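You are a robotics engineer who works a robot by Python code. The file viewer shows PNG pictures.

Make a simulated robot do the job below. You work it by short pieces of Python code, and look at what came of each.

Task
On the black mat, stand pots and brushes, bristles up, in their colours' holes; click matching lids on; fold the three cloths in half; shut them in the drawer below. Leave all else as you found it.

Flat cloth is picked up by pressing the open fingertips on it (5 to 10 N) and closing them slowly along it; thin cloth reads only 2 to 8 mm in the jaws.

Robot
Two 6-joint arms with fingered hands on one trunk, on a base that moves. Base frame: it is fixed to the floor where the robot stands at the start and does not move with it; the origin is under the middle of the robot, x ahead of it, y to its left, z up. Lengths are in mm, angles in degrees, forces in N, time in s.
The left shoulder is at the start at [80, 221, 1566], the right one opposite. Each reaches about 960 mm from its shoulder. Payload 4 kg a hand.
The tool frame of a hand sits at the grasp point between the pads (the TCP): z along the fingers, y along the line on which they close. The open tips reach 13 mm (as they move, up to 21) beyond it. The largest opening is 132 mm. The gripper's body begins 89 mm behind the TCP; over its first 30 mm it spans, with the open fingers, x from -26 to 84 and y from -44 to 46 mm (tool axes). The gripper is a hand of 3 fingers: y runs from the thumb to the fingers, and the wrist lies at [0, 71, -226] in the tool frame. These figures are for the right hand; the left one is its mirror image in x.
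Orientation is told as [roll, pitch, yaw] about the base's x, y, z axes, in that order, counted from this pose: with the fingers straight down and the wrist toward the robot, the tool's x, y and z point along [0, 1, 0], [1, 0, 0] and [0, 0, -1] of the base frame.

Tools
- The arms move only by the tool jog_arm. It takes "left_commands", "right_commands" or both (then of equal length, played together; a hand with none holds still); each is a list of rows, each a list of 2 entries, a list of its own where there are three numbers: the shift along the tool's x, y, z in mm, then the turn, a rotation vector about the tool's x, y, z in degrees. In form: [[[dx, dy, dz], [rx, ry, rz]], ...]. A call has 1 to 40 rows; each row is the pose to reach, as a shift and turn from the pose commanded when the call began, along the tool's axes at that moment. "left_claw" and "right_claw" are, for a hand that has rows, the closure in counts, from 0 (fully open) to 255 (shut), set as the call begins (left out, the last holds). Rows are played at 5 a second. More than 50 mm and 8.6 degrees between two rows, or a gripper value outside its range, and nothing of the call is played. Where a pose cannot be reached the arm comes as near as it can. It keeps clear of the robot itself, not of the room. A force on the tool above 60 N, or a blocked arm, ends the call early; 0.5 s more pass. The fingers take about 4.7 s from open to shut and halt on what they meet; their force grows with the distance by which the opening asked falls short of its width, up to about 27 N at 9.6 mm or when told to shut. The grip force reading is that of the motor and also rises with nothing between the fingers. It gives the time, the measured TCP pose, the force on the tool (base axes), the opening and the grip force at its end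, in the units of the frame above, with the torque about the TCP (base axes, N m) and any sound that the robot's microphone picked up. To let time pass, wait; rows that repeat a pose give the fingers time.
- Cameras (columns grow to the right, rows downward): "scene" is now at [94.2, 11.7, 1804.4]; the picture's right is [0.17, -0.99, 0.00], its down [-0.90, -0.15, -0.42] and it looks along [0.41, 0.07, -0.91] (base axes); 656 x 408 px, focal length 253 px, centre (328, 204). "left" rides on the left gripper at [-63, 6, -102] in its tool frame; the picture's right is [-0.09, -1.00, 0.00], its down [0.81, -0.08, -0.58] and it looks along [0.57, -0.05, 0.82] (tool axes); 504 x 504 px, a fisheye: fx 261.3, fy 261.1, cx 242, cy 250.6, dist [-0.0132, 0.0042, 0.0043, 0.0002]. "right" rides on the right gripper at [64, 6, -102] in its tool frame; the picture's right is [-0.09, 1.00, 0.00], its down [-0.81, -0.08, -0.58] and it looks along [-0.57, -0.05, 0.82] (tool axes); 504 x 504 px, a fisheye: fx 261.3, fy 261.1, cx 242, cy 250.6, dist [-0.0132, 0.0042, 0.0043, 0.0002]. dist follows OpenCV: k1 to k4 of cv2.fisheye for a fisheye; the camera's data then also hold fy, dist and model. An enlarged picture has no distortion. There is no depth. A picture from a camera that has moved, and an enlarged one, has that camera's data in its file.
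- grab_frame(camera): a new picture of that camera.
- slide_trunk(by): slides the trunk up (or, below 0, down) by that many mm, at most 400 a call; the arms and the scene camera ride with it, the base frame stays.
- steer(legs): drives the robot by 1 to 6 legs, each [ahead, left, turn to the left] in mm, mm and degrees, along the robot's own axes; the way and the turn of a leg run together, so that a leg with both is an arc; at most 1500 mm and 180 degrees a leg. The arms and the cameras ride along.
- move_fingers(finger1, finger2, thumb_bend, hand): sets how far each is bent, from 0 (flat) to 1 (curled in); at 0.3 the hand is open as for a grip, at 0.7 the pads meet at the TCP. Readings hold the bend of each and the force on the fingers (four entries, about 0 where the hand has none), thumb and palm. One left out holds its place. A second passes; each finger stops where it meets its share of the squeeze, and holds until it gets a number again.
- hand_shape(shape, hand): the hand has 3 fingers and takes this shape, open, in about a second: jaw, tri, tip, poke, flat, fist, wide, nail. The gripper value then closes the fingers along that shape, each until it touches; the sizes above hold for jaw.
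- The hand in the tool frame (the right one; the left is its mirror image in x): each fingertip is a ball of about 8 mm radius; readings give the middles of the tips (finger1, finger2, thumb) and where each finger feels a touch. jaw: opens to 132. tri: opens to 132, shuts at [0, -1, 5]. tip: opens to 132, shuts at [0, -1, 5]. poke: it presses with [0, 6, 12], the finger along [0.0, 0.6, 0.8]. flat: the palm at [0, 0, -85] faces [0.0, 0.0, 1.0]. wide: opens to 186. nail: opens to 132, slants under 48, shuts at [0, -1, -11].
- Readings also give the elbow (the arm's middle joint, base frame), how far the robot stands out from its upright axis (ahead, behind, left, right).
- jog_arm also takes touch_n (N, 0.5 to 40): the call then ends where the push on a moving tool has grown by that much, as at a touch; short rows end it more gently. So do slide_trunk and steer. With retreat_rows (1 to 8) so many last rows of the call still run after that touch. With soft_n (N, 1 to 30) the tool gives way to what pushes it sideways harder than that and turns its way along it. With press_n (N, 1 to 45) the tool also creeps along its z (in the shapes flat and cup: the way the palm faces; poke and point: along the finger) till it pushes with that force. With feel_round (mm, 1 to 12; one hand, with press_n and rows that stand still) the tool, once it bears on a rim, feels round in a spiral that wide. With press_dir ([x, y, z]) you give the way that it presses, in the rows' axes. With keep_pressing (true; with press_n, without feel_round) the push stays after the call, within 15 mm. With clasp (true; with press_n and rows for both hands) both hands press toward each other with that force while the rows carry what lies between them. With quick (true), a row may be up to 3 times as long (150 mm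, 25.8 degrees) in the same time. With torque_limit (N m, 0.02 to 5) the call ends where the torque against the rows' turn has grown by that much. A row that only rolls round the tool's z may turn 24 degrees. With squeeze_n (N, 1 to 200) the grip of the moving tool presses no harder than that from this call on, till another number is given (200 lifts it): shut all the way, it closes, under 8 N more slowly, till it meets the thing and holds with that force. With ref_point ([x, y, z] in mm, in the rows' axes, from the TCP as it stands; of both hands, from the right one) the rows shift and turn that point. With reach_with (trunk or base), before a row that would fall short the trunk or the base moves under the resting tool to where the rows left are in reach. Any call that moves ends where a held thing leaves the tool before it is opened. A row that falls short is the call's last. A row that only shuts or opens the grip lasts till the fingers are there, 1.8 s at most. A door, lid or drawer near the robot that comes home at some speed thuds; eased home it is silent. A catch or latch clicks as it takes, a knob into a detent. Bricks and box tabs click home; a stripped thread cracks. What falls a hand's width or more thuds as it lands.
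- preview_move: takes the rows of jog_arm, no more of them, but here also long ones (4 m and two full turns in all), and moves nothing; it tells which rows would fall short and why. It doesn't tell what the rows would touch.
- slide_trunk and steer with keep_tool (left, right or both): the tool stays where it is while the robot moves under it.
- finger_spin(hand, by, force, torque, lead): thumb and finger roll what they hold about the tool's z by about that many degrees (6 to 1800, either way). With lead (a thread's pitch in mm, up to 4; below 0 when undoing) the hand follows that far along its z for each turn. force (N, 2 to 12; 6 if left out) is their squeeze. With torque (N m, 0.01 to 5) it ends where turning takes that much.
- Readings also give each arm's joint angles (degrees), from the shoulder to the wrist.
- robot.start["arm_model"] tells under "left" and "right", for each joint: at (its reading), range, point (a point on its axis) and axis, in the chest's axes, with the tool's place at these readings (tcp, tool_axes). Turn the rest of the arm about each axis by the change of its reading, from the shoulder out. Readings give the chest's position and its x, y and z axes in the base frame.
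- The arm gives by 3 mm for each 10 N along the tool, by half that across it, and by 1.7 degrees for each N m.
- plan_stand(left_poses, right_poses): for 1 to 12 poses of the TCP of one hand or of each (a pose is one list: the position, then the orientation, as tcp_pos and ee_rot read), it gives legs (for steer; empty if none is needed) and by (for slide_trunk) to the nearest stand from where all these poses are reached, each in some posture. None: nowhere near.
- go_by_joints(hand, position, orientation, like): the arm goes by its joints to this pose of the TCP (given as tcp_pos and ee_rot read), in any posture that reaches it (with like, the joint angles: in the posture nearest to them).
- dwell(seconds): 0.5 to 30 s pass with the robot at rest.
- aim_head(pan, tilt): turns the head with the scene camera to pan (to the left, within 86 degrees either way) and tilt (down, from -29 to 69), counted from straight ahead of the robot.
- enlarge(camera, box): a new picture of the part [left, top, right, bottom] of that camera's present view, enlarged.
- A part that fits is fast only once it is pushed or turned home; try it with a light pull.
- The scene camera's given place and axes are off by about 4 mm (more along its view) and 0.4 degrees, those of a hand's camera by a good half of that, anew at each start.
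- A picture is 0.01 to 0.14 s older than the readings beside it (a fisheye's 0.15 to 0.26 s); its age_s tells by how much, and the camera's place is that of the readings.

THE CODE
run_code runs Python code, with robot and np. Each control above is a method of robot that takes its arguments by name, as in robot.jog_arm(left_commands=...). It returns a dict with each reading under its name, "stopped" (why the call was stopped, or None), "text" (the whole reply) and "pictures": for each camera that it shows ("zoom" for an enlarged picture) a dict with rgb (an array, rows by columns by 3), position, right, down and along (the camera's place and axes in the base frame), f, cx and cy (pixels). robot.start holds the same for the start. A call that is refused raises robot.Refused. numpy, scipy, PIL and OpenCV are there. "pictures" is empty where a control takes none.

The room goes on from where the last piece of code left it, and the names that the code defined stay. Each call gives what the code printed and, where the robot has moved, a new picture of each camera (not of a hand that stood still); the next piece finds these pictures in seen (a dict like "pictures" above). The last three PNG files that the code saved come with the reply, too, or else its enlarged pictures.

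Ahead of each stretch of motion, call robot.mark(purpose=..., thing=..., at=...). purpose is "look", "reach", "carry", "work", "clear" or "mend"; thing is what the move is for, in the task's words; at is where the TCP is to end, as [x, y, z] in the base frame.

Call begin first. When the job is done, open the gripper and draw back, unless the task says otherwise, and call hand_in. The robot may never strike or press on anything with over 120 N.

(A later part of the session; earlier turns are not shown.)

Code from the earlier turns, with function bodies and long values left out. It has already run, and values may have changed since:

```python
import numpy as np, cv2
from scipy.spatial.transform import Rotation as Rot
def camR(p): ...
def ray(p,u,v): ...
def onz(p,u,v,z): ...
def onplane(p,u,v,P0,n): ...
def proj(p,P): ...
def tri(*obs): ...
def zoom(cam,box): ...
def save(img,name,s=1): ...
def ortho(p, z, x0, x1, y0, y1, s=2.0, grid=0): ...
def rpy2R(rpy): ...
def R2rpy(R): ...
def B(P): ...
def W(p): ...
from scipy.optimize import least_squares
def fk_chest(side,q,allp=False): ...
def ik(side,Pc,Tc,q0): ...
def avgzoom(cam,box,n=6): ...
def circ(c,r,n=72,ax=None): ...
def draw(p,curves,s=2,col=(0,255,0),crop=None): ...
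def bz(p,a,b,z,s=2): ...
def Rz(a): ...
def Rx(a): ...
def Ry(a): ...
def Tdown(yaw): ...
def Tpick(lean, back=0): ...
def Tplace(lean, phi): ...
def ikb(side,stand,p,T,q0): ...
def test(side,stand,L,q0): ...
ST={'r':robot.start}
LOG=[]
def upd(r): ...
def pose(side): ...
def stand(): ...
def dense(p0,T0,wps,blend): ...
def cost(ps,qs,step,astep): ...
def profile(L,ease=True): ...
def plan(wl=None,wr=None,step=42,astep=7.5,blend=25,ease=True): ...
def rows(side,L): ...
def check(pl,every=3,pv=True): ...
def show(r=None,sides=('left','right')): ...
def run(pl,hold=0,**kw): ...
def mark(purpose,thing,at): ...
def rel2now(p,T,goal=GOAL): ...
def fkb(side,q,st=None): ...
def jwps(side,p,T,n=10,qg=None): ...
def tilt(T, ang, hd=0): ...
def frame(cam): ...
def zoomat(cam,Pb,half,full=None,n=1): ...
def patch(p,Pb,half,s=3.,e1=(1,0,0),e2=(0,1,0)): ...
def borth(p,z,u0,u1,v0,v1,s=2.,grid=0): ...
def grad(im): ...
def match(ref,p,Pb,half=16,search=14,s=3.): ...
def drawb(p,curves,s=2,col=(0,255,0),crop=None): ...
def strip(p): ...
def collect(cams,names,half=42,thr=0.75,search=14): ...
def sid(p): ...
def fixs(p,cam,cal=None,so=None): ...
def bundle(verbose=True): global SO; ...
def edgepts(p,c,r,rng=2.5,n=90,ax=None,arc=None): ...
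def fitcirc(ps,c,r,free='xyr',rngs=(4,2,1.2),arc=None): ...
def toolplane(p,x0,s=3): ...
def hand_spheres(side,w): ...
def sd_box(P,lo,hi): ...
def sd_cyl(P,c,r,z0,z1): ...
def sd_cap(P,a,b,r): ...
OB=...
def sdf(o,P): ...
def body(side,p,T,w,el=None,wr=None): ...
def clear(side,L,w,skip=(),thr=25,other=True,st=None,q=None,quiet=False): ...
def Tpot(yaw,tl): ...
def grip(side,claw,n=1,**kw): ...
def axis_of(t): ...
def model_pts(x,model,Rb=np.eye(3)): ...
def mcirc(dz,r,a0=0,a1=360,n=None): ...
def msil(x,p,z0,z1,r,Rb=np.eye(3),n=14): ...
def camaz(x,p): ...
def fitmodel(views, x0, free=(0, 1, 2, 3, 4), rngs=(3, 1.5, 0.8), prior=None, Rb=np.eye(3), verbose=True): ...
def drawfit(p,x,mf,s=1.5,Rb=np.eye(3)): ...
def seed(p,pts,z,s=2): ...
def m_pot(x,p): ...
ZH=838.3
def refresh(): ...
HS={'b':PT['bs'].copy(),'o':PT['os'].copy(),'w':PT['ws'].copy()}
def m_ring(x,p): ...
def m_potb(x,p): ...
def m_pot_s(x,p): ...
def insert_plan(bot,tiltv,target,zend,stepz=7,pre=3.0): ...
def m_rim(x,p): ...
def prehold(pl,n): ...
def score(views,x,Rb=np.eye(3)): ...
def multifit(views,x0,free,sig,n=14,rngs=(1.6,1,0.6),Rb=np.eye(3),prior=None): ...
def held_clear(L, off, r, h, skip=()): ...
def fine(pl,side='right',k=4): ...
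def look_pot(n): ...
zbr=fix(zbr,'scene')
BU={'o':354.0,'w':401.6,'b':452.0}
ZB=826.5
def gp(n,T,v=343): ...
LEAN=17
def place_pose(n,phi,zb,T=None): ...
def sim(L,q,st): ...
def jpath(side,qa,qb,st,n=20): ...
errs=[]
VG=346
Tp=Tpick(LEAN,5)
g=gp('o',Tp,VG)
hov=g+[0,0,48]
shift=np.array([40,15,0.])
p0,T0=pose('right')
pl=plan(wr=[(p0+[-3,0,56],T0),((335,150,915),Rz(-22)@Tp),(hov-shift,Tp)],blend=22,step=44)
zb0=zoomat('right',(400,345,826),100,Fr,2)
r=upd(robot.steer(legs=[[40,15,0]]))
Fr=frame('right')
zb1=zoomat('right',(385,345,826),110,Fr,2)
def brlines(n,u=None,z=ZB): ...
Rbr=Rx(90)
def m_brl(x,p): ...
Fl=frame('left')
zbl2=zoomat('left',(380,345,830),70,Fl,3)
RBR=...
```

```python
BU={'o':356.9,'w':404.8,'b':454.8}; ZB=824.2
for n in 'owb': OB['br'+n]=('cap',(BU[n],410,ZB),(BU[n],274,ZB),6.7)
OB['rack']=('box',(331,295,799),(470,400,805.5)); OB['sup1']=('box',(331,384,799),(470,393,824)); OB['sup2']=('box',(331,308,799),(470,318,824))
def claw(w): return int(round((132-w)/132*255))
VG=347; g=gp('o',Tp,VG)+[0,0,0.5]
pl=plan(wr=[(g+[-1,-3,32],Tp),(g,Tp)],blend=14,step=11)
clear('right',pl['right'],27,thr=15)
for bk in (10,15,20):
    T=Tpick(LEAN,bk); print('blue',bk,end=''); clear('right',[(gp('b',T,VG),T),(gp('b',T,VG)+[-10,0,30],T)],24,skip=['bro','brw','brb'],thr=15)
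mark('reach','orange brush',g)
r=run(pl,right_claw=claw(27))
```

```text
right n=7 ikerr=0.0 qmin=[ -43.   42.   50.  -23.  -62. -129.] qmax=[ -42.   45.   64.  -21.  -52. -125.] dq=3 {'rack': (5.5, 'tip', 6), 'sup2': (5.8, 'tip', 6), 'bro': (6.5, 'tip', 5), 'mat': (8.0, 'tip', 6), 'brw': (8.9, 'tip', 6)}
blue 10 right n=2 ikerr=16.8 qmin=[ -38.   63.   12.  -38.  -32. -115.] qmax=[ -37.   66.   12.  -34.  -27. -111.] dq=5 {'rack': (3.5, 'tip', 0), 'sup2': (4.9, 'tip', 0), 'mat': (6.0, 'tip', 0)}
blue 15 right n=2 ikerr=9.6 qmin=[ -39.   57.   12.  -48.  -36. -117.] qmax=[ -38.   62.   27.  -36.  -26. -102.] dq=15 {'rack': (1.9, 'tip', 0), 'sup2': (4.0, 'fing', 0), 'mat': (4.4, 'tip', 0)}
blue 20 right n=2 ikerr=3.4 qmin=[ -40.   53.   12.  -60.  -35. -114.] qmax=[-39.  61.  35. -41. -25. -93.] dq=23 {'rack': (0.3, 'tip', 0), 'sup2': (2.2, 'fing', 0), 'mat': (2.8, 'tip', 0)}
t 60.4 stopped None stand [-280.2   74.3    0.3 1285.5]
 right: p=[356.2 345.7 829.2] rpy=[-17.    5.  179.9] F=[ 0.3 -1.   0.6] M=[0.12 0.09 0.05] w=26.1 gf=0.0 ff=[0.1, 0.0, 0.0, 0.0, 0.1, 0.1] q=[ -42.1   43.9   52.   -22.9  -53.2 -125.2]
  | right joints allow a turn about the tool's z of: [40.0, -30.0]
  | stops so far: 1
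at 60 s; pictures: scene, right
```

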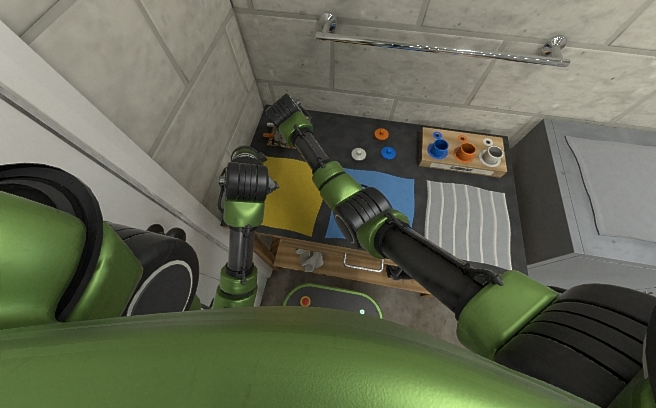

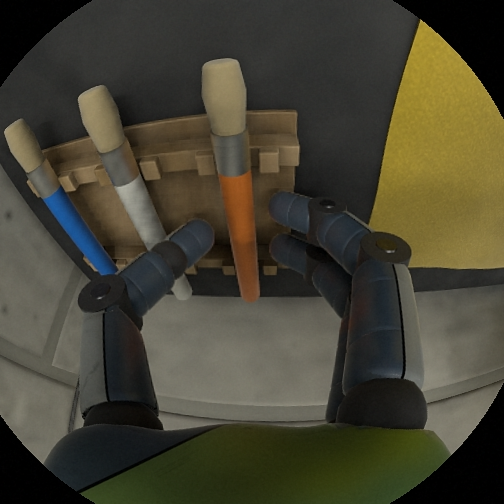

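```python
r=grip('right',255,squeeze_n=10)
Fr=frame('right'); zb2=zoomat('right',(357,340,824),130,Fr,2)
def brush_fit(ps,E,a,segs=((6,48),(88,102)),n=10,sig=(1,1,1,1.5,1.5),verbose=True):
    # E: handle end, a: axis toward bristles. returns refined E,a
    a=np.array(a,float)/np.linalg.norm(a); e1=np.cross(a,[.3,.5,.81]); e1/=np.linalg.norm(e1); Rb=np.stack([e1,np.cross(a,e1),a],1)
    return Rb
x=fitmodel([(zb2,lambda x,p: msil(x,p,6,45,6.5,Rb=Rbr,n=16)+msil(x,p,86,102,6.5,Rb=Rbr,n=10))],[BU['o'],416,ZB,0,0],free=(0,2),rngs=(2.5,1.5,0.8),Rb=Rbr)
save(drawb(zb2,brlines('o',BU['o'],ZB),2),'a.png')
```

```text
t 62.0 stopped None stand [-280.2   74.3    0.3 1285.5]
 right: p=[356.4 345.5 829.2] rpy=[-17.    5.  179.9] F=[ 0.4 -1.   0.2] M=[0.14 0.09 0.05] w=8.9 gf=9.9 ff=[4.8, 4.3, 0.0, 0.0, 8.9, 0.0] q=[ -42.1   43.9   51.9  -22.9  -53.1 -125.2]
  | right_touch: [[11.3, 7.5, 4.4], [-11.2, 6.6, 6.3], [0.0, -6.7, 5.1]]
  | right joints allow a turn about the tool's z of: [40.0, -30.0]
  | stops so far: 1
[[12.1, 12.9, 5.2], [-11.9, 12.2, 5.9], [0.8, -11.7, 4.0]]
 fit [356.65 416.   824.64   0.     0.  ] inl 1.0 51
at 62 s; pictures: scene, right, a.png
```

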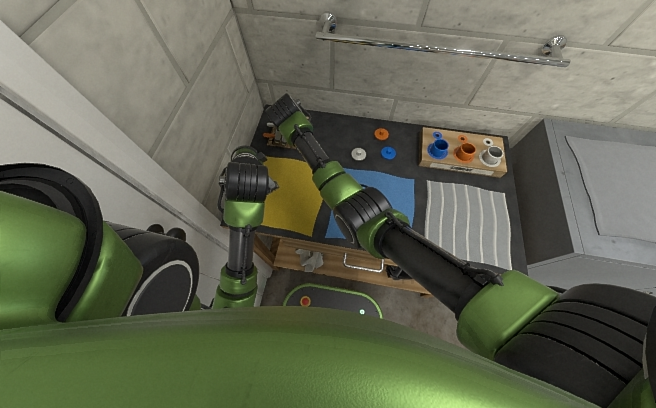

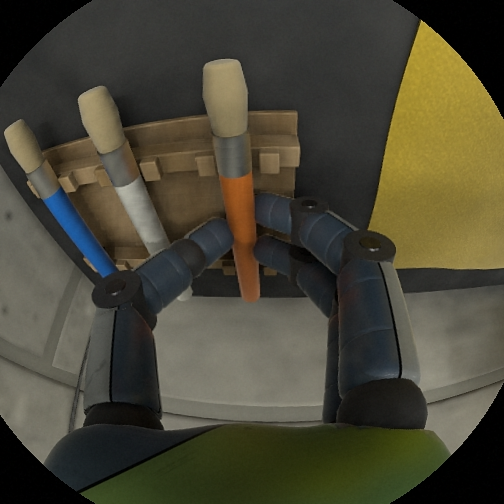

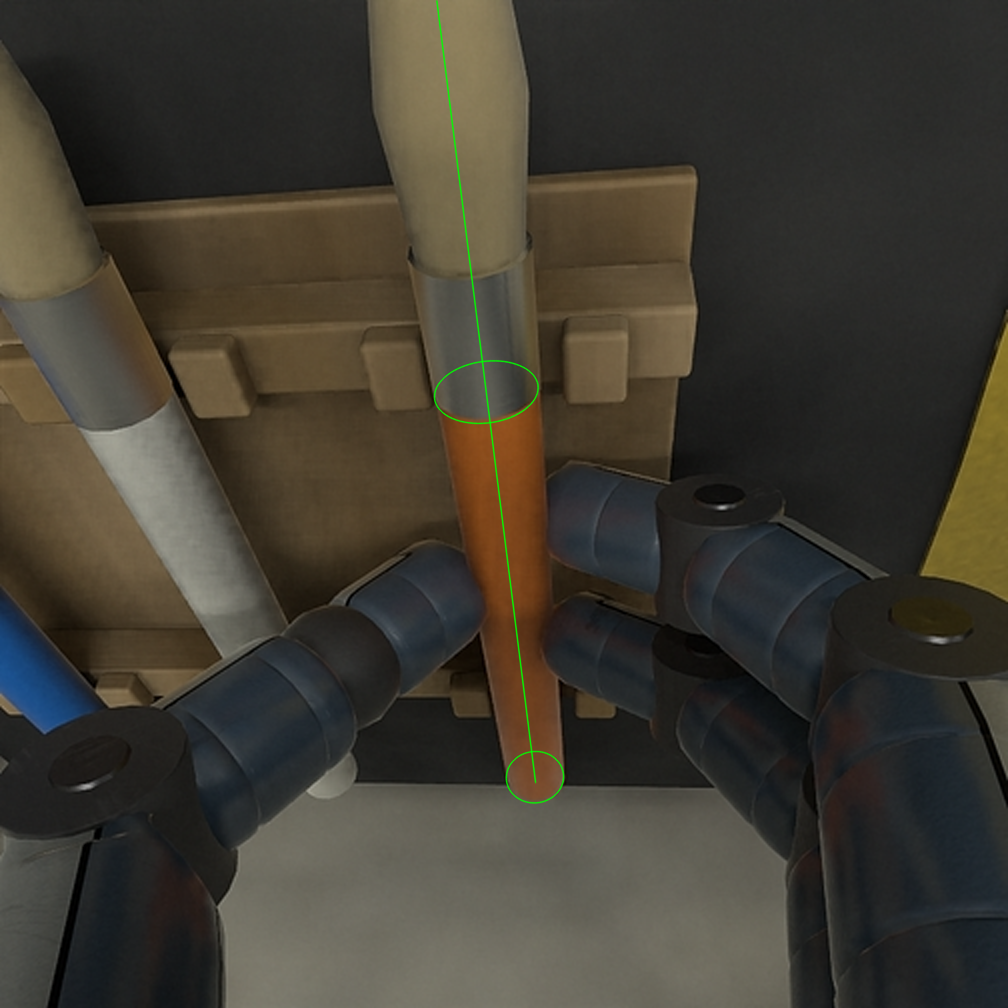

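```python
def solve3(side,st,p,wq,q0):
    q=np.array(q0,float); q[4:]=wq; p0,T0=pose(side)
    def f(x):
        qq=q.copy(); qq[[0,1,3]]=x; return fkb(side,qq,st)[0]-p
    s=least_squares(f,q[[0,1,3]]); q[[0,1,3]]=s.x; return q
def wrist_carry(side,pa,Ta,qa,mids,pb,Tb,qb_guess,st=None,n=28):
    st=st or stand(); qa,e,_,_=ikb(side,st,pa,Ta,qa); qb,e2,_,_=ikb(side,st,pb,Tb,np.array(qb_guess,float)); assert e<1 and e2<1,(e,e2)
    ps,_=dense(pa,np.eye(3),[(m,None) for m in list(mids)+[pb]],40); s=np.r_[0,np.cumsum(np.linalg.norm(np.diff(ps,axis=0),axis=1))]; s/=s[-1]
    out=[]; q=qa
    for t in np.linspace(0,1,n+1)[1:]:
        p=np.array([np.interp(t,s,ps[:,k]) for k in range(3)]); q=solve3(side,st,p,qa[4:]+(qb[4:]-qa[4:])*t,q); out.append((p,fkb(side,q,st)[1]))
    out[-1]=(np.array(pb),Tb); return out
def held_caps(L,Et,at,length=148,r=7,skip=()):
    best={}
    for i,(p,T) in enumerate(L):
        P=p+(Et+np.linspace(r,length-r,14)[:,None]*at)@T.T
        for n,o in OB.items():
            if n in skip: continue
            d=sdf(o,P).min()-r
            if n not in best or d<best[n][0]: best[n]=(round(float(d),1),i)
    print(' held',{n:b for n,b in best.items() if b[0]<25})
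PHI=-8
def brush_carry(n,mids):
    global Et,at
    p0,T0=pose('right'); Et=T0.T@(np.array([BU[n]-0.2,416,ZB+0.3])-p0); at=T0.T@np.array([0,-1.,0])
    Tb=Tplace(LEAN,PHI); hov=np.r_[HS[n][:2],ZH+9]-Tb@Et
    pa=p0+[-6 if n=='b' else 0,-4,40]; q=np.array(ST['r']['right_joint angles'])
    wp=[(p0+[0,0,14],T0),(pa,T0)]+wrist_carry('right',pa,T0,q,mids,hov+[-3,2,22],Tb,[20,10,0,90,-110,60,-145])+[(hov,Tb)]
    pl=plan(wr=wp,blend=10,step=42,astep=7)
    clear('right',fine(pl,k=2),10,skip=['br'+n,'rack','sup2','mat']); held_caps(fine(pl),Et,at,skip=['br'+n,'sup1','sup2','rack','mat'])
    return pl,hov
pl,hov=brush_carry('o',[(375,250,925),(420,-120,965)])
check(pl,1)
```

```text
right n=48 ikerr=0.0 qmin=[ -42.    1.   53. -117.  -57. -142.] qmax=[  21.   44.  104.  -22.   62. -126.] dq=11 {'brw': (21.2, 'tip', 0), 'sup1': (21.8, 'tip', 0)}
 held {'holder': (8.8, 95)}
right 24 rows
  0 p=[356.4 344.2 851.9] e= 0.0 dq=   3 q=[ -41.9   44.4   54.5  -21.8  -56.1 -127. ] el=[  12.5   47.3 1044.6] wr=[ 267.1  278.3 1060.7]
  1 p=[358.3 332.1 875. ] e= 0.0 dq=  10 q=[ -41.6   40.1   64.6  -22.6  -57.  -128.8] el=[  -0.4   33.4 1023.6] wr=[ 253.   260.6 1074.3]
  2 p=[361.3 317.3 884. ] e= 0.0 dq=   8 q=[ -41.2   34.8   72.8  -25.3  -53.4 -129. ] el=[-18.2  15.5 999.8] wr=[ 234.3  239.2 1067.5]
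  3 p=[365.  299.5 894.8] e= 0.0 dq=   7 q=[ -40.7   30.2   79.5  -28.6  -49.3 -129.3] el=[-34.8  -1.8 980.9] wr=[ 217.6  218.  1060.9]
  4 p=[369.  279.3 906.7] e= 0.0 dq=   6 q=[ -40.    26.    85.   -32.2  -44.7 -129.7] el=[-50.2 -18.4 965.7] wr=[ 203.3  197.  1053.9]
  5 p=[373.2 256.3 917.7] e= 0.0 dq=   5 q=[ -39.    22.2   89.6  -36.1  -39.7 -130.1] el=[-64.9 -35.  953. ] wr=[ 191.4  175.2 1045.4]
  6 p=[377.2 229.8 925.8] e= 0.0 dq=   5 q=[ -37.6   18.5   93.2  -40.3  -34.3 -130.5] el=[-79.5 -51.9 942.2] wr=[ 182.   152.  1034.2]
  7 p=[381.  200.6 930.3] e= 0.0 dq=   6 q=[ -35.8   14.9   96.   -44.9  -28.6 -131. ] el=[-93.9 -68.7 933.2] wr=[ 175.1  127.3 1020.6]
  8 p=[384.7 170.2 933.6] e= 0.0 dq=   6 q=[ -33.5   11.7   98.1  -49.5  -22.6 -131.5] el=[-107.5  -84.2  926.3] wr=[ 170.6  101.7 1006.9]
  9 p=[388.4 139.4 937. ] e= 0.0 dq=   6 q=[ -30.7    8.9   99.7  -54.2  -16.6 -132. ] el=[-119.9  -98.   921.1] wr=[168.2  75.3 994.5]
 10 p=[392.2 108.2 940.3] e= 0.0 dq=   6 q=[ -27.5    6.5  100.8  -58.9  -10.6 -132.6] el=[-130.9 -109.7  917.4] wr=[167.7  48.  983.6]
 11 p=[396.1  76.7 943.7] e= 0.0 dq=   6 q=[ -23.9    4.5  101.7  -63.3   -4.4 -133.6] el=[-140.3 -119.5  914.8] wr=[168.7  19.7 974.6]
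 12 p=[399.9  45.  947.2] e= 0.0 dq=   7 q=[ -19.9    2.9  102.4  -70.7    1.8 -131.6] el=[-148.  -127.3  913.1] wr=[170.8  -9.6 967.6]
 13 p=[403.8  13.  950.6] e= 0.0 dq=   6 q=[ -15.6    1.8  102.9  -74.3    8.  -133.4] el=[-153.6 -133.3  912.1] wr=[173.7 -39.8 962.9]
 14 p=[407.7 -19.1 954.1] e= 0.0 dq=   6 q=[ -11.1    1.2  103.2  -79.1   14.3 -134.1] el=[-156.8 -138.   911.5] wr=[177.1 -70.7 960.6]
 15 p=[411.6 -51.2 957.6] e= 0.0 dq=   6 q=[  -6.4    1.   103.5  -84.    20.5 -134.6] el=[-157.5 -141.8  911.4] wr=[ 180.7 -102.   960.9]
 16 p=[415.6 -83.4 960.9] e= 0.0 dq=   6 q=[  -1.7    1.2  103.7  -88.9   26.8 -135.2] el=[-155.4 -145.4  911.6] wr=[ 184.5 -133.6  963.8]
 17 p=[ 419.5 -115.8  962.1] e= 0.0 dq=   6 q=[   3.     2.   103.6  -93.8   33.1 -135.7] el=[-150.8 -149.4  912.2] wr=[ 188.4 -165.3  968.2]
 18 p=[ 423.5 -148.1  959.7] e= 0.0 dq=   6 q=[   7.5    3.1  103.1  -98.8   39.4 -136.2] el=[-143.7 -154.3  913.3] wr=[ 192.5 -196.8  973. ]
 19 p=[ 427.5 -180.2  954.6] e= 0.0 dq=   6 q=[  11.7    4.7  102.2 -103.7   45.7 -136.8] el=[-134.4 -160.5  915.1] wr=[ 197.1 -227.5  978.9]
 20 p=[ 431.4 -212.1  949.1] e= 0.0 dq=   6 q=[  15.6    6.7  101.1 -108.7   52.  -137.3] el=[-122.7 -168.5  917.8] wr=[ 202.5 -257.5  986.9]
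 21 p=[ 435.4 -243.8  943.7] e= 0.0 dq=   6 q=[  19.1    9.3   99.6 -113.6   58.2 -137.8] el=[-108.9 -178.4  921.8] wr=[ 209.1 -286.4  997.2]
 22 p=[ 438.9 -266.4  934. ] e= 0.0 dq=   4 q=[  21.2   11.2   97.5 -116.5   62.1 -139.2] el=[ -98.5 -186.4  925.4] wr=[ 215.3 -306.5  999.7]
 23 p=[ 441.2 -268.5  917.8] e= 0.0 dq=   3 q=[  21.4   11.2   94.8 -115.3   61.1 -142. ] el=[ -98.8 -186.6  925.3] wr=[ 217.7 -308.5  983.8]
every row is in reach
right fingertips at the last pose, as now bent (base frame): [[1037.0, 22.0, 927.0], [1030.0, 23.0, 904.0], [1031.0, 47.0, 916.0]]
at 62 s; pictures: scene
```

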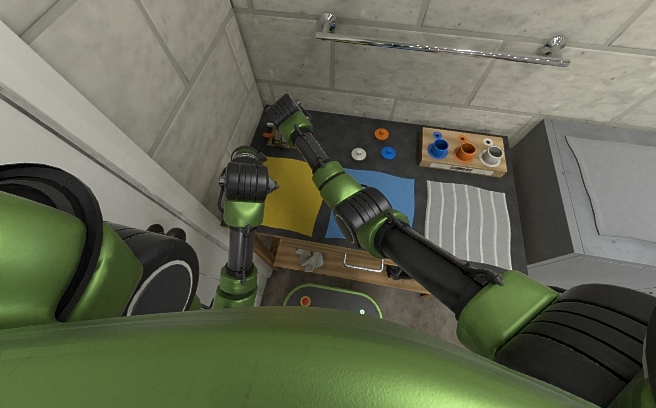

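```python
mark('carry','orange brush',hov)
r=run(pl,hold=2)
Fr=frame('right'); p1,T1=pose('right'); E=p1+T1@Et; a_=T1@at
zh=zoomat('right',p1-[0,0,15],130,Fr,2); ze=zoomat('right',E,45,Fr,3)
Fs=frame('scene'); zsb=zoomat('scene',p1-[0,0,10],55,Fs,4)
cv=lambda E,a:[np.array([E,E+148*a]),circ(E+3*a,6.5,ax=a),circ(E+104.5*a,6.5,ax=a),circ(np.r_[HS['o'][:2],ZH],16.2)]
save(drawb(zh,cv(E,a_),2),'a.png'); save(drawb(ze,cv(E,a_),1.5),'b.png'); save(drawb(zsb,cv(E,a_),2),'c.png')
```

```text
t 68.0 stopped None stand [-280.6   72.3    0.3 1285.5]
 right: p=[ 442.1 -268.1  917.1] rpy=[ 72.9   0.1 -98.2] F=[-0.1  1.4 -1.2] M=[-0.07 -0.18 -0.24] w=8.2 gf=9.6 ff=[5.1, 4.1, 0.0, 0.1, 9.4, 0.1] q=[  21.2   11.    95.2 -115.4   60.8 -141.7]
  | right_touch: [[11.3, 6.9, 4.7], [-11.4, 5.2, 7.5], [0.6, -5.3, 4.9]]
  | right joints allow a turn about the tool's z of: [80.0, -70.0]
  | stops so far: 1
at 68 s; pictures: scene, right, a.png, b.png, c.png
```

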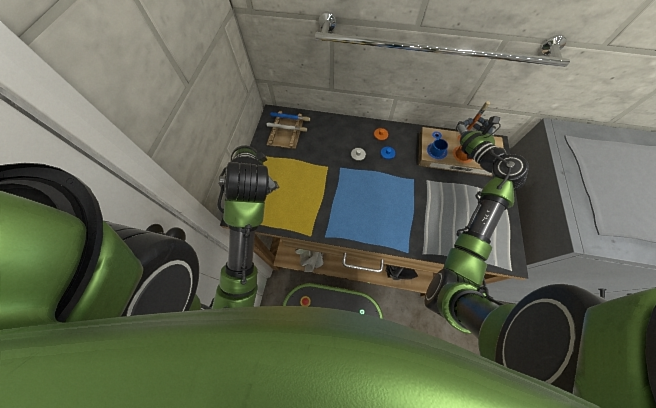

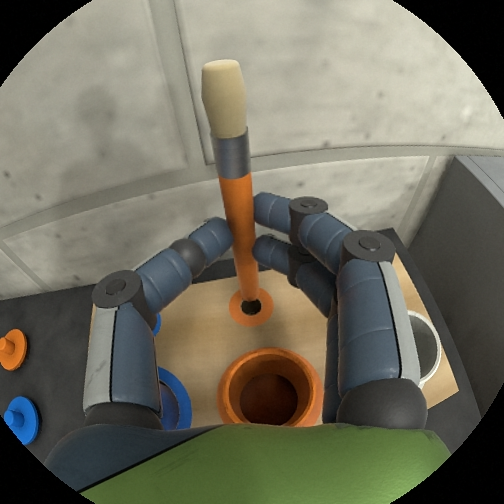

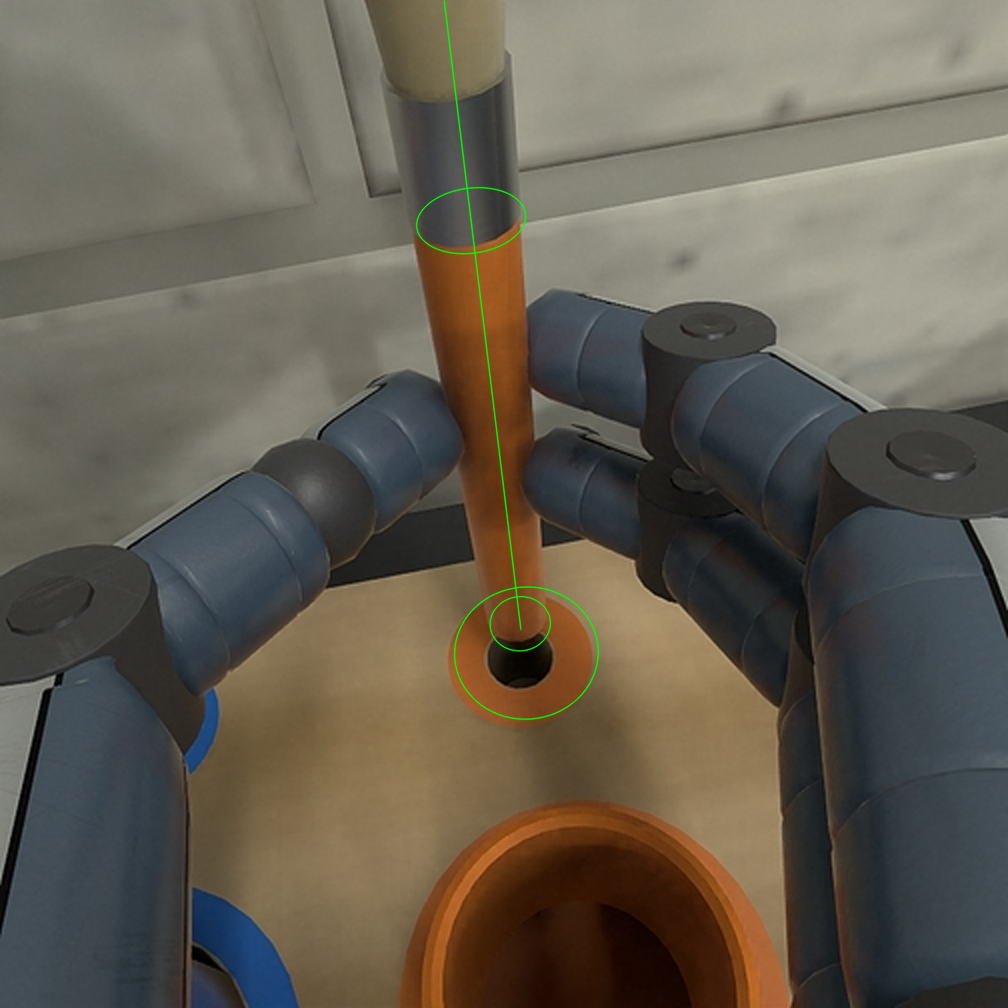

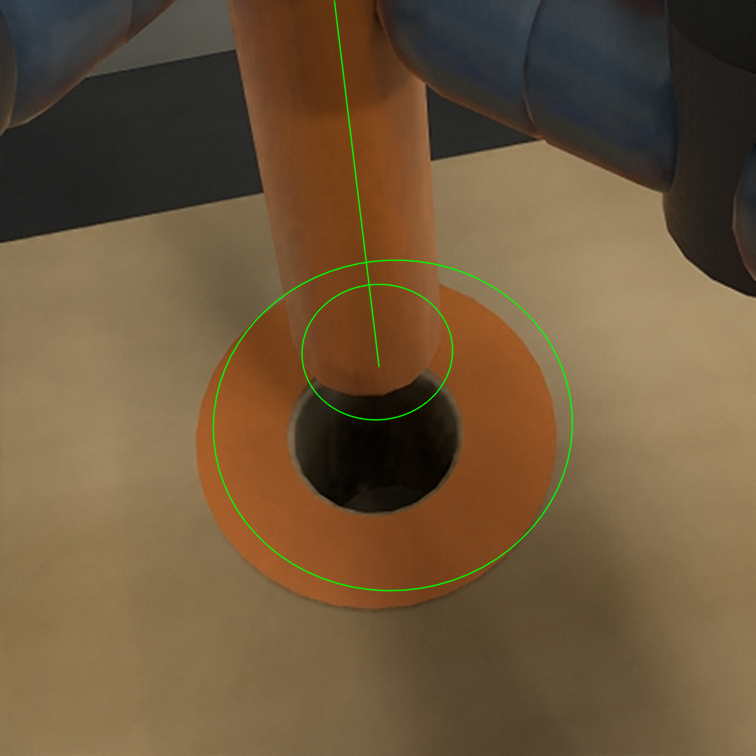

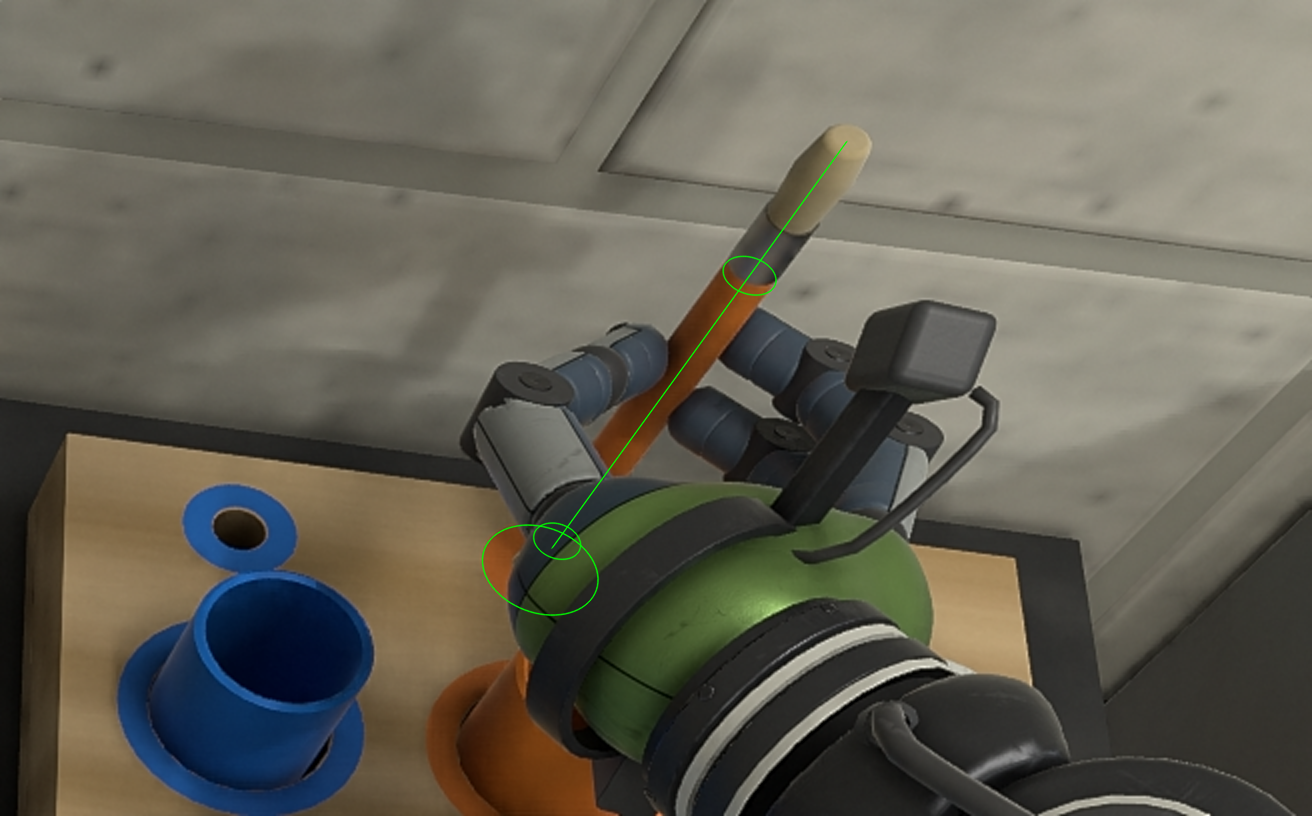

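```python
def camaz_m(x,p,Rb): c=(axis_of(x[3:5])@Rb).T@(B(p['position'])-x[:3]); return np.degrees(np.arctan2(c[1],c[0]))
def mk_br(Rb,ZF=104.5,ZC=3.5):
    def m(x,p):
        a=camaz_m(x,p,Rb); return msil(x,p,8,44,6.5,Rb=Rb,n=18)+msil(x,p,88,102,6.5,Rb=Rb,n=10)+[mcirc(ZF,6.5,a-60,a+60,14),mcirc(ZC,6.5,a-60,a+60,14)]
    return m
# reference: lying on the rack, axis known
for ZF in (104,105,106):
    x=fitmodel([(zb2,mk_br(Rbr,ZF))],[356.65,416,824.6,0,0],free=(0,1,2),rngs=(1.5,1,.6),Rb=Rbr)
I3=np.eye(3)
def m_sring(x,p):
    a=camaz(x,p); return [mcirc(0,16.2,a-125,a+125),mcirc(0,7.5,a-80,a+80)]
xr=multifit([(ze,m_sring)],np.r_[HS['o'][:2]+[-1.5,1.5],ZH,0,0],(0,1),[1,1,1,1,1],n=4)
xr3=fitmodel([(ze,m_sring)],xr,free=(0,1,2),rngs=(.8,.5))
for ZF in (104,105,106):
    xb=multifit([(zh,mk_br(I3,ZF)),(ze,mk_br(I3,ZF))],np.r_[E+[1,0,1],0,0],(0,1,2,3,4),[1,.6,1,.7,.7],n=5)
save(drawb(zh,[P for P,N in model_pts(xb,mk_br(I3,106)(xb,zh))]+[circ(xr[:3],16.2),circ(xr[:3],7.5)],2),'a.png')
save(drawb(ze,[P for P,N in model_pts(xb,mk_br(I3,106)(xb,ze))]+[circ(xr[:3],16.2),circ(xr[:3],7.5)],1.5),'b.png'); print(E,a_.round(3).tolist())
```

```text
fit [356.64 414.66 824.68   0.     0.  ] inl 0.99 81
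 fit [356.75 416.18 823.97   0.     0.  ] inl 0.99 83
 fit [356.83 417.7  823.24   0.     0.  ] inl 0.99 84
  score 6.81 [ 444.58 -267.62  838.3     0.      0.  ]
  score 6.8 [ 444.58 -267.62  838.3     0.      0.  ]
  score 6.8 [ 444.58 -267.62  838.3     0.      0.  ]
 fit [ 444.66 -267.63  838.09    0.      0.  ] inl 1.0 101
  score 5.55 [ 448.35 -268.36  847.48   -0.03   -0.32]
  score 5.55 [ 448.34 -268.36  847.5    -0.03   -0.33]
  score 5.55 [ 448.34 -268.36  847.5    -0.03   -0.33]
  score 5.58 [ 448.84 -268.39  846.55   -0.04   -0.61]
  score 5.58 [ 448.84 -268.39  846.56   -0.04   -0.62]
  score 5.58 [ 448.86 -268.39  846.52   -0.04   -0.6 ]
  score 5.6 [ 449.11 -268.41  846.11   -0.09   -1.11]
  score 5.59 [ 449.1  -268.41  846.14   -0.09   -1.12]
  score 5.59 [ 449.1  -268.41  846.16   -0.09   -1.13]
[ 446.7 -268.9  846.6] [0.002, -0.0, 1.0]
at 68 s; pictures: a.png, b.png
```

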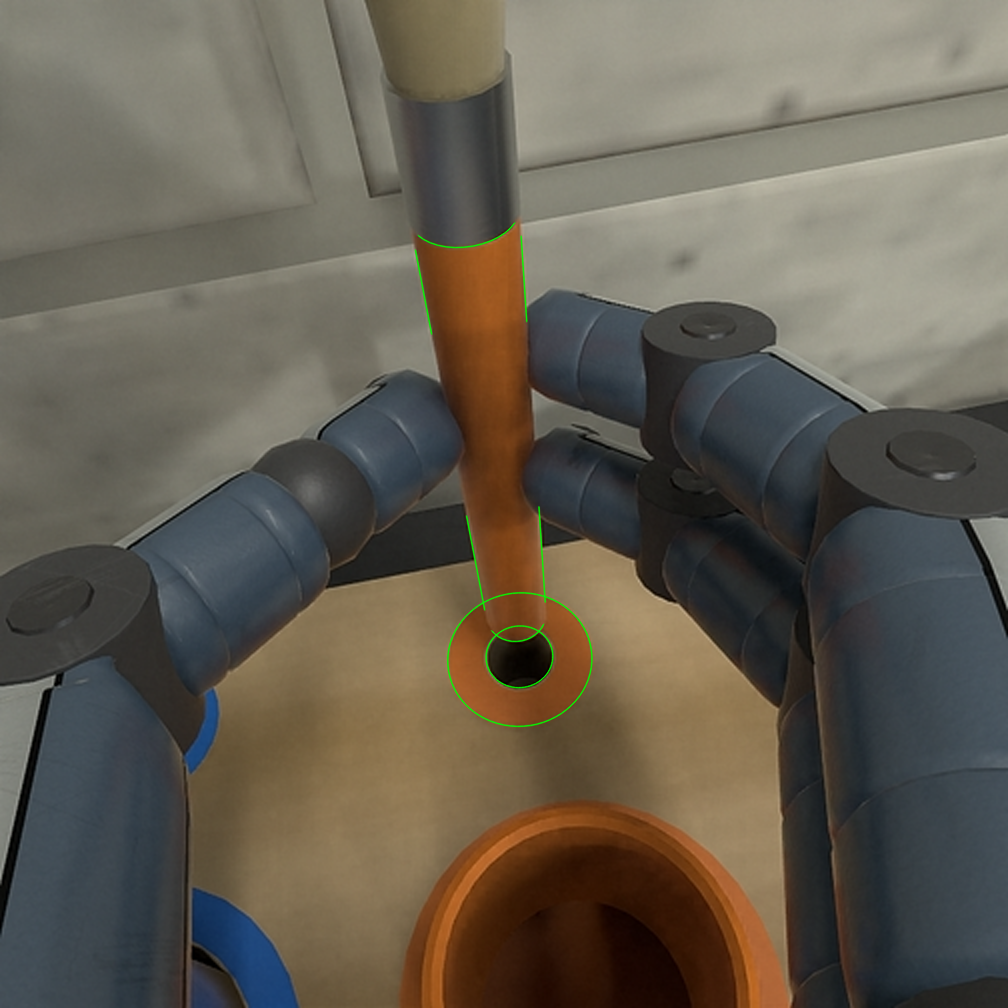

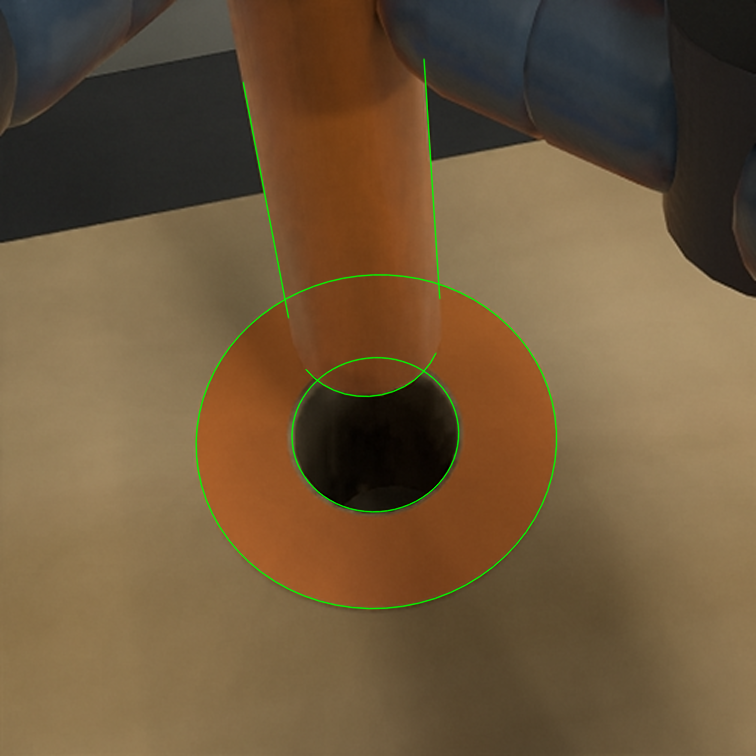

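```python
pl=insert_plan(np.array([448.8,-268.4,846.5]),(0,-0.6),(444.8,-267.8,ZH),808.5,pre=3.5)
clear('right',pl['right'],10,thr=20)
mark('carry','orange brush',pl['right'][-1][0])
r=run(pl,touch_n=4)
p2,T2=pose('right'); print('end z',(p2+T2@(T1.T@(np.array([448.8,-268.4,846.5])-p1))))
```

```text
right n=9 ikerr=0.0 qmin=[  21.   10.   90. -116.   59. -147.] qmax=[  21.   11.   95. -113.   61. -141.] dq=1 {'poto': (3.8, 'fing', 8), 'potw': (13.2, 'fing', 8), 'potb': (14.6, 'fing', 8), 'holder': (19.7, 'tip', 8)}
t 70.4 stopped None stand [-280.5   72.2    0.3 1285.5]
 right: p=[ 438.4 -267.4  879.4] rpy=[ 72.4   0.  -98.2] F=[ 0.7  1.5 -1.6] M=[-0.1  -0.21 -0.29] w=8.2 gf=10.1 ff=[5.2, 4.2, 0.2, 0.0, 9.2, 0.1] q=[  21.2    9.8   90.8 -112.8   58.8 -147.1]
  | right_touch: [[10.7, 7.5, 4.0], [-11.3, 5.5, 6.8], [1.3, -5.9, 4.6]]
  | right joints allow a turn about the tool's z of: [90.0, -60.0]
  | stops so far: 1
end z [ 444.4 -267.7  808.7]
at 70 s; pictures: scene, right
```

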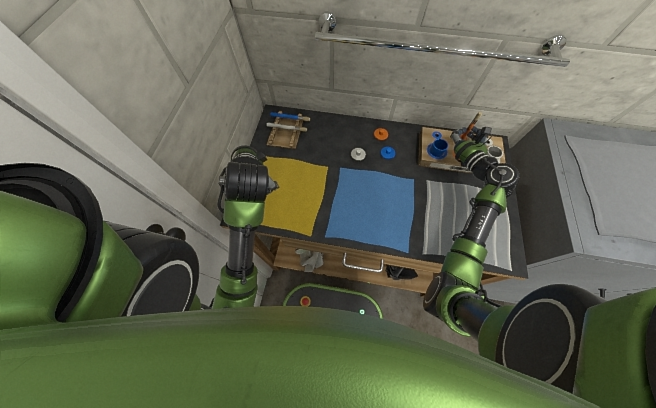

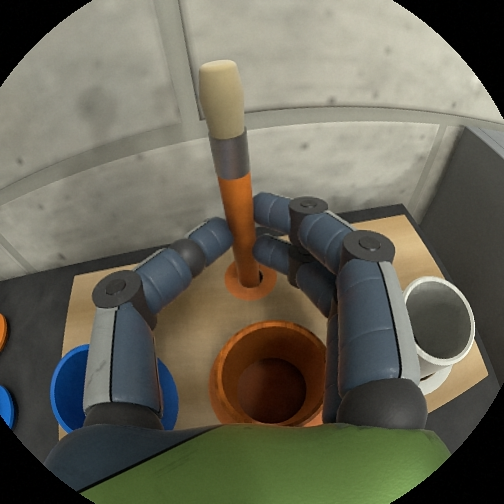

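```python
BU={'o':356.7,'w':404.6,'b':454.6}; ZB=824.3
OB['bro']=('cap',(445,-268.5,815),(445,-268.5,950),7.5)
mark('clear','orange brush',pose('right')[0])
r=grip('right',claw(27))
Fr=frame('right'); zt=zoomat('right',(445,-268,900),150,Fr,2)
xs_=multifit([(zt,lambda x,p: msil(x,p,32,44,6.5,n=8)+msil(x,p,88,102,6.5,n=10)+[mcirc(105,6.5,camaz(x,p)-60,camaz(x,p)+60,14)])],[444.6,-267.7,808,0,0],(0,1,2,3,4),[1,.6,1.5,.7,.7],n=6,prior=[2,2,9,3,3])
def to_brush(n,Tp,mids,dz=0.5,extra=0):
    p0,T0=pose('right'); g=gp(n,Tp,VG)+[0,0,dz+extra]; pa=p0-T0[:,2]*36+[0,0,22]; q=np.array(ST['r']['right_joint angles'])
    wp=[(p0-T0[:,2]*12+[0,0,4],T0),(pa,T0)]+wrist_carry('right',pa,T0,q,mids,g+[-4,-6,44],Tp,[-40,45,0,55,-25,-55,-125])+[(g+[0,0,20],Tp),(g,Tp)]
    pl=plan(wr=wp,blend=10,step=42,astep=7)
    L=pl['right']; L=L[:-1]+[((L[-2][0]+2*L[-1][0])/3,L[-1][1]),L[-1]]; pl={'right':L}
    clear('right',fine(pl,k=2),27); return pl,g
Tp=Tpick(LEAN,8)
pl,g=to_brush('w',Tp,[(400,-150,945),(385,230,915)])
check(pl,4)
```

```text
t 71.5 stopped None stand [-280.6   72.3    0.3 1285.5]
 right: p=[ 438.3 -267.4  879.4] rpy=[ 72.4   0.  -98.2] F=[ 0.1  1.9 -1.3] M=[-0.1  -0.21 -0.31] w=25.4 gf=0.0 ff=[0.1, 0.0, 0.0, 0.1, 0.1, 0.1] q=[  21.3    9.8   90.8 -112.8   58.8 -147.1]
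  | right joints allow a turn about the tool's z of: [90.0, -60.0]
  | stops so far: 1
[[12.6, 21.7, 5.1], [-11.7, 21.0, 4.7], [0.4, -22.8, 3.7]]
  score 7.3 [ 458.32 -270.41  810.12   -0.46   -6.91]
  score 6.99 [ 455.33 -269.88  809.4    -0.15   -5.13]
  score 6.25 [ 449.28 -269.12  808.03    0.31   -1.35]
 right n=50 ikerr=0.0 qmin=[ -40.   -2.   32. -114.  -51. -146.] qmax=[  22.   54.  105.  -23.   60. -121.] dq=14 {'rack': (4.5, 'tip', 49), 'sup2': (5.2, 'tip', 49), 'brw': (6.3, 'tip', 47), 'poto': (6.5, 'fing', 0), 'mat': (7.0, 'tip', 49), 'bro': (7.0, 'tip', 0), 'brb': (12.2, 'tip', 49), 'sup1': (17.5, 'tip', 49), 'potw': (18.1, 'fing', 0), 'potb': (19.3, 'fing', 0)}
right 25 rows
  0 p=[ 420.8 -264.8  893.9] e= 0.0 dq=   5 q=[  21.5    7.6   95.8 -114.4   60.2 -144.1] el=[-120.4 -180.6  919.1] wr=[ 197.9 -304.1  962.1]
  4 p=[ 400.  -149.1  941.2] e= 0.0 dq=   6 q=[   8.1   -0.5  104.9  -98.3   40.7 -138.1] el=[-167.8 -153.6  910.3] wr=[ 169.7 -199.7  959.4]
  8 p=[394.7 -16.4 934.4] e= 0.0 dq=   6 q=[ -11.1   -0.7  103.1  -78.3   16.2 -135.1] el=[-169.5 -142.4  910.2] wr=[165.9 -74.7 947. ]
 12 p=[389.6 114.3 924.1] e= 0.0 dq=   6 q=[ -27.4    6.2   99.   -58.    -8.  -132.9] el=[-132.7 -112.6  917.1] wr=[168.1  45.7 970.7]
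 16 p=[387.2 237.2 910.2] e= 0.0 dq=   5 q=[ -37.    19.9   88.7  -39.6  -30.8 -130. ] el=[-72.2 -50.3 946.1] wr=[ 195.2  153.3 1019.8]
 20 p=[397.8 324.1 879.2] e= 0.0 dq=   9 q=[ -39.6   41.3   60.7  -25.5  -48.3 -128.2] el=[   9.6   27.9 1029.4] wr=[ 272.2  247.5 1064.3]
 24 p=[404.  345.6 829.3] e= 0.0 dq=   2 q=[ -40.    53.8   32.   -27.7  -41.3 -121. ] el=[  45.6   60.9 1095.2] wr=[ 303.9  279.6 1033.1]
every row is in reach
right fingertips at the last pose, as now bent (base frame): [[840.0, 611.0, 818.0], [834.0, 633.0, 825.0], [879.0, 631.0, 828.0]]
at 72 s; pictures: scene, right, 342_zoom.png, 343_zoom.png
```

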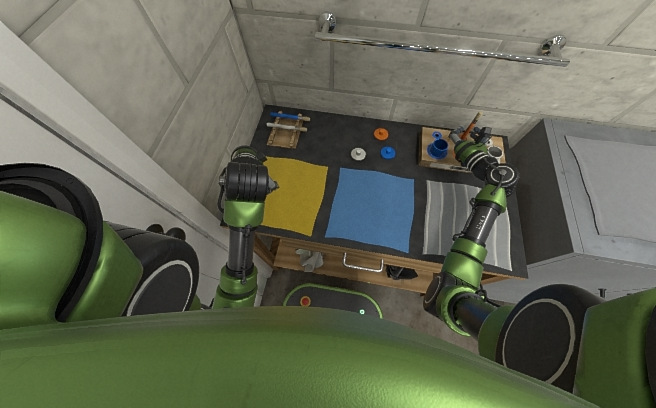

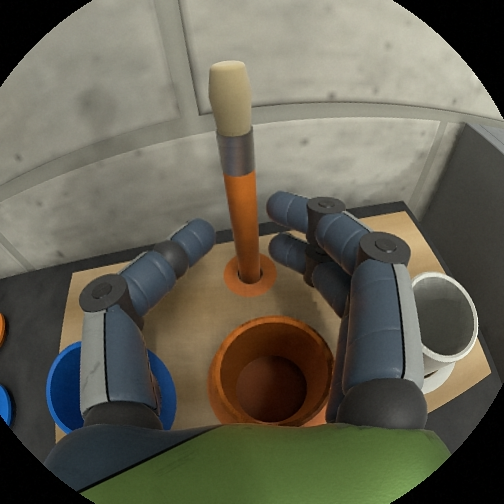

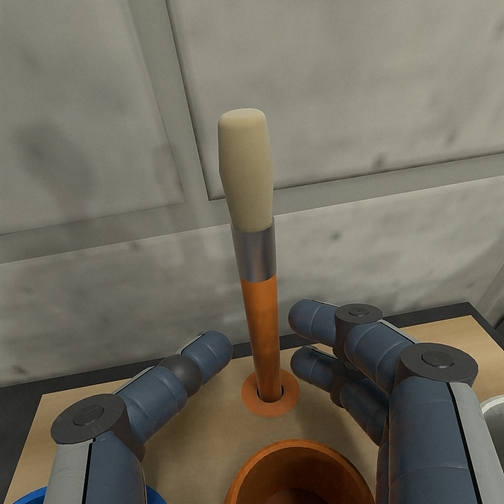

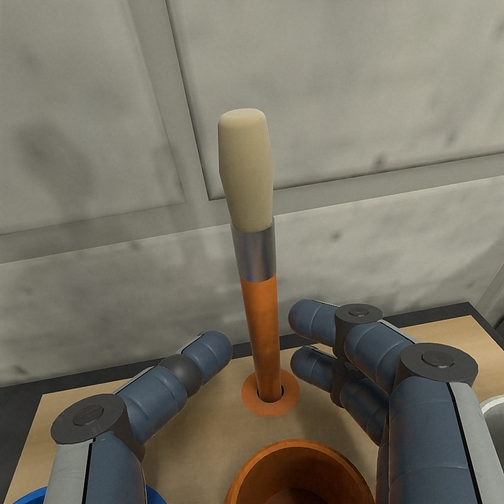

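```python
mark('reach','white brush',g)
r=run(pl)
Fr=frame('right'); zb2=zoomat('right',(BU['w'],340,824),130,Fr,2); save(drawb(zb2,brlines('w',BU['w'],ZB),1.2),'a.png')
```

```text
t 78.1 stopped None stand [-280.    74.4    0.3 1285.5]
 right: p=[401.6 344.7 829.2] rpy=[ -17.1    7.9 -179.6] F=[ 0.1 -0.5  0.2] M=[0.06 0.04 0.01] w=26.1 gf=0.0 ff=[0.0, 0.0, 0.0, 0.1, 0.1, 0.0] q=[ -39.9   51.1   37.7  -25.8  -43.6 -123.5]
  | right joints allow a turn about the tool's z of: [20.0, -30.0]
  | stops so far: 1
at 78 s; pictures: scene, right, a.png
```

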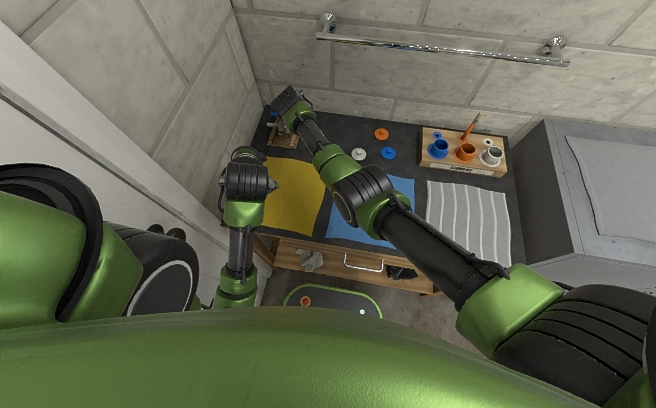

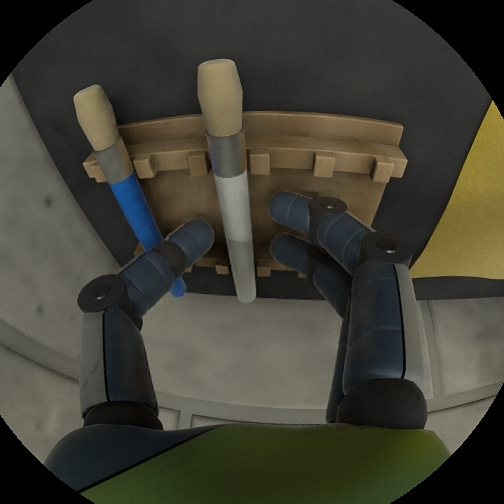

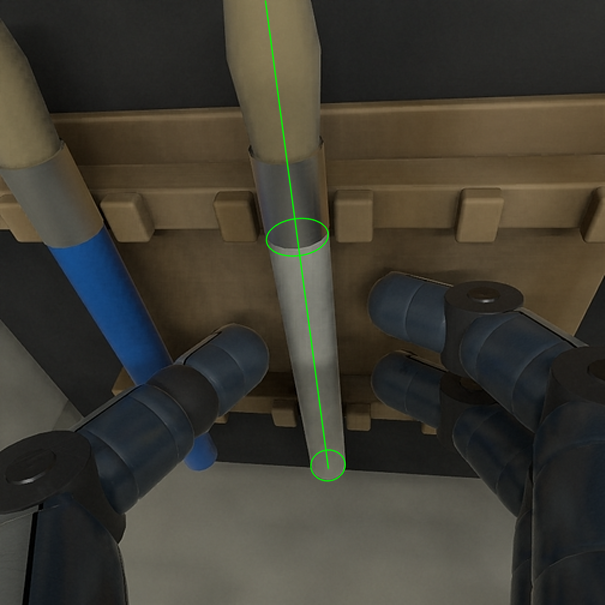

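```python
def grip_at(p,T,cl,side='right',**kw):
    rw=rows(side,[(p,T)]); r=upd(robot.jog_arm(**{side+'_commands':rw*7,side+'_claw':cl},**kw)); show(r,(side,)); return r
r=grip_at(g,pose('right')[1],255,squeeze_n=10)
Fr=frame('right'); zb2=zoomat('right',(BU['w'],340,824),130,Fr,2)
x=fitmodel([(zb2,mk_br(Rbr,105))],[BU['w'],416,ZB,0,0],free=(0,1,2),rngs=(1.5,1,.6),Rb=Rbr)
zb3=zoomat('right',(BU['b'],330,824),80,Fr,2)
x=fitmodel([(zb3,lambda x,p: msil(x,p,70,102,6.5,Rb=Rbr,n=20))],[BU['b'],416,ZB,0,0],free=(0,),rngs=(1.5,1,.6),Rb=Rbr)
HS['w']=HS['w']+[-2.5,1.2,0]
pl,hov=brush_carry('w',[(392,250,915),(385,-150,965),(388,-300,968),(415,-345,958)])
check(pl,4)
```

```text
t 79.7 stopped None stand [-280.    74.4    0.3 1285.5]
 right: p=[404.1 345.9 829.1] rpy=[ -17.1    7.9 -179.6] F=[ 0.  -0.3  0.3] M=[ 0.05 -0.    0.  ] w=7.6 gf=9.7 ff=[5.1, 4.4, 0.0, 0.0, 9.7, 0.0] q=[ -39.8   52.1   35.8  -26.1  -42.7 -123. ]
  | right_touch: [[11.5, 6.9, 3.9], [-10.3, 6.4, 7.5], [-0.1, -5.7, 4.4]]
  | right joints allow a turn about the tool's z of: [20.0, -30.0]
  | stops so far: 1
 fit [405.1  415.47 824.35   0.     0.  ] inl 0.71 83
 fit [454.59 416.   824.3    0.     0.  ] inl 1.0 40
 right n=50 ikerr=0.0 qmin=[ -40.   -4.   37. -111.  -49. -148.] qmax=[  31.   52.  108.  -24.   70. -124.] dq=11 {'sup1': (21.1, 'tip', 0), 'brb': (23.7, 'tip', 0)}
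 held {'holder': (8.8, 99), 'bro': (24.1, 84)}
right 25 rows
  0 p=[404.1 344.6 851.4] e= 0.0 dq=   4 q=[ -39.7   51.8   39.7  -24.3  -46.  -125.5] el=[  42.1   57.3 1084. ] wr=[ 304.9  277.6 1055.3]
  4 p=[396.  279.2 900. ] e= 0.0 dq=   7 q=[ -37.8   27.7   79.9  -31.3  -38.  -129.4] el=[-37.9 -18.8 971.5] wr=[ 227.5  189.5 1039.6]
  8 p=[390.3 155.  926.9] e= 0.0 dq=   6 q=[ -30.5   10.1   97.9  -46.7  -17.  -132.4] el=[-112.5  -94.1  923.3] wr=[176.9  78.2 993.8]
 12 p=[387.8  12.4 944.7] e= 0.0 dq=   6 q=[ -15.6   -0.6  105.2  -64.7    6.4 -135. ] el=[-168.6 -137.6  910.3] wr=[158.8 -44.3 960.4]
 16 p=[ 385.5 -133.   962.4] e= 0.0 dq=   6 q=[   4.7   -3.6  107.9  -82.2   30.4 -138.6] el=[-187. -148.  909.] wr=[ 152.7 -174.3  957.7]
 20 p=[ 389.7 -281.3  966.8] e= 0.0 dq=   6 q=[  25.     2.8  105.4 -100.2   54.6 -142. ] el=[-150.3 -170.3  913. ] wr=[ 155.7 -310.9  984. ]
 24 p=[ 438.5 -352.   917.4] e= 0.0 dq=   3 q=[  30.8   16.4   87.7 -110.3   68.7 -147.9] el=[ -78.8 -219.   936.7] wr=[ 215.  -392.   983.4]
every row is in reach
right fingertips at the last pose, as now bent (base frame): [[1050.0, -60.0, 929.0], [1043.0, -60.0, 906.0], [1044.0, -36.0, 918.0]]
at 80 s; pictures: scene, right, 354_zoom.png, 355_zoom.png, 356_zoom.png
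```

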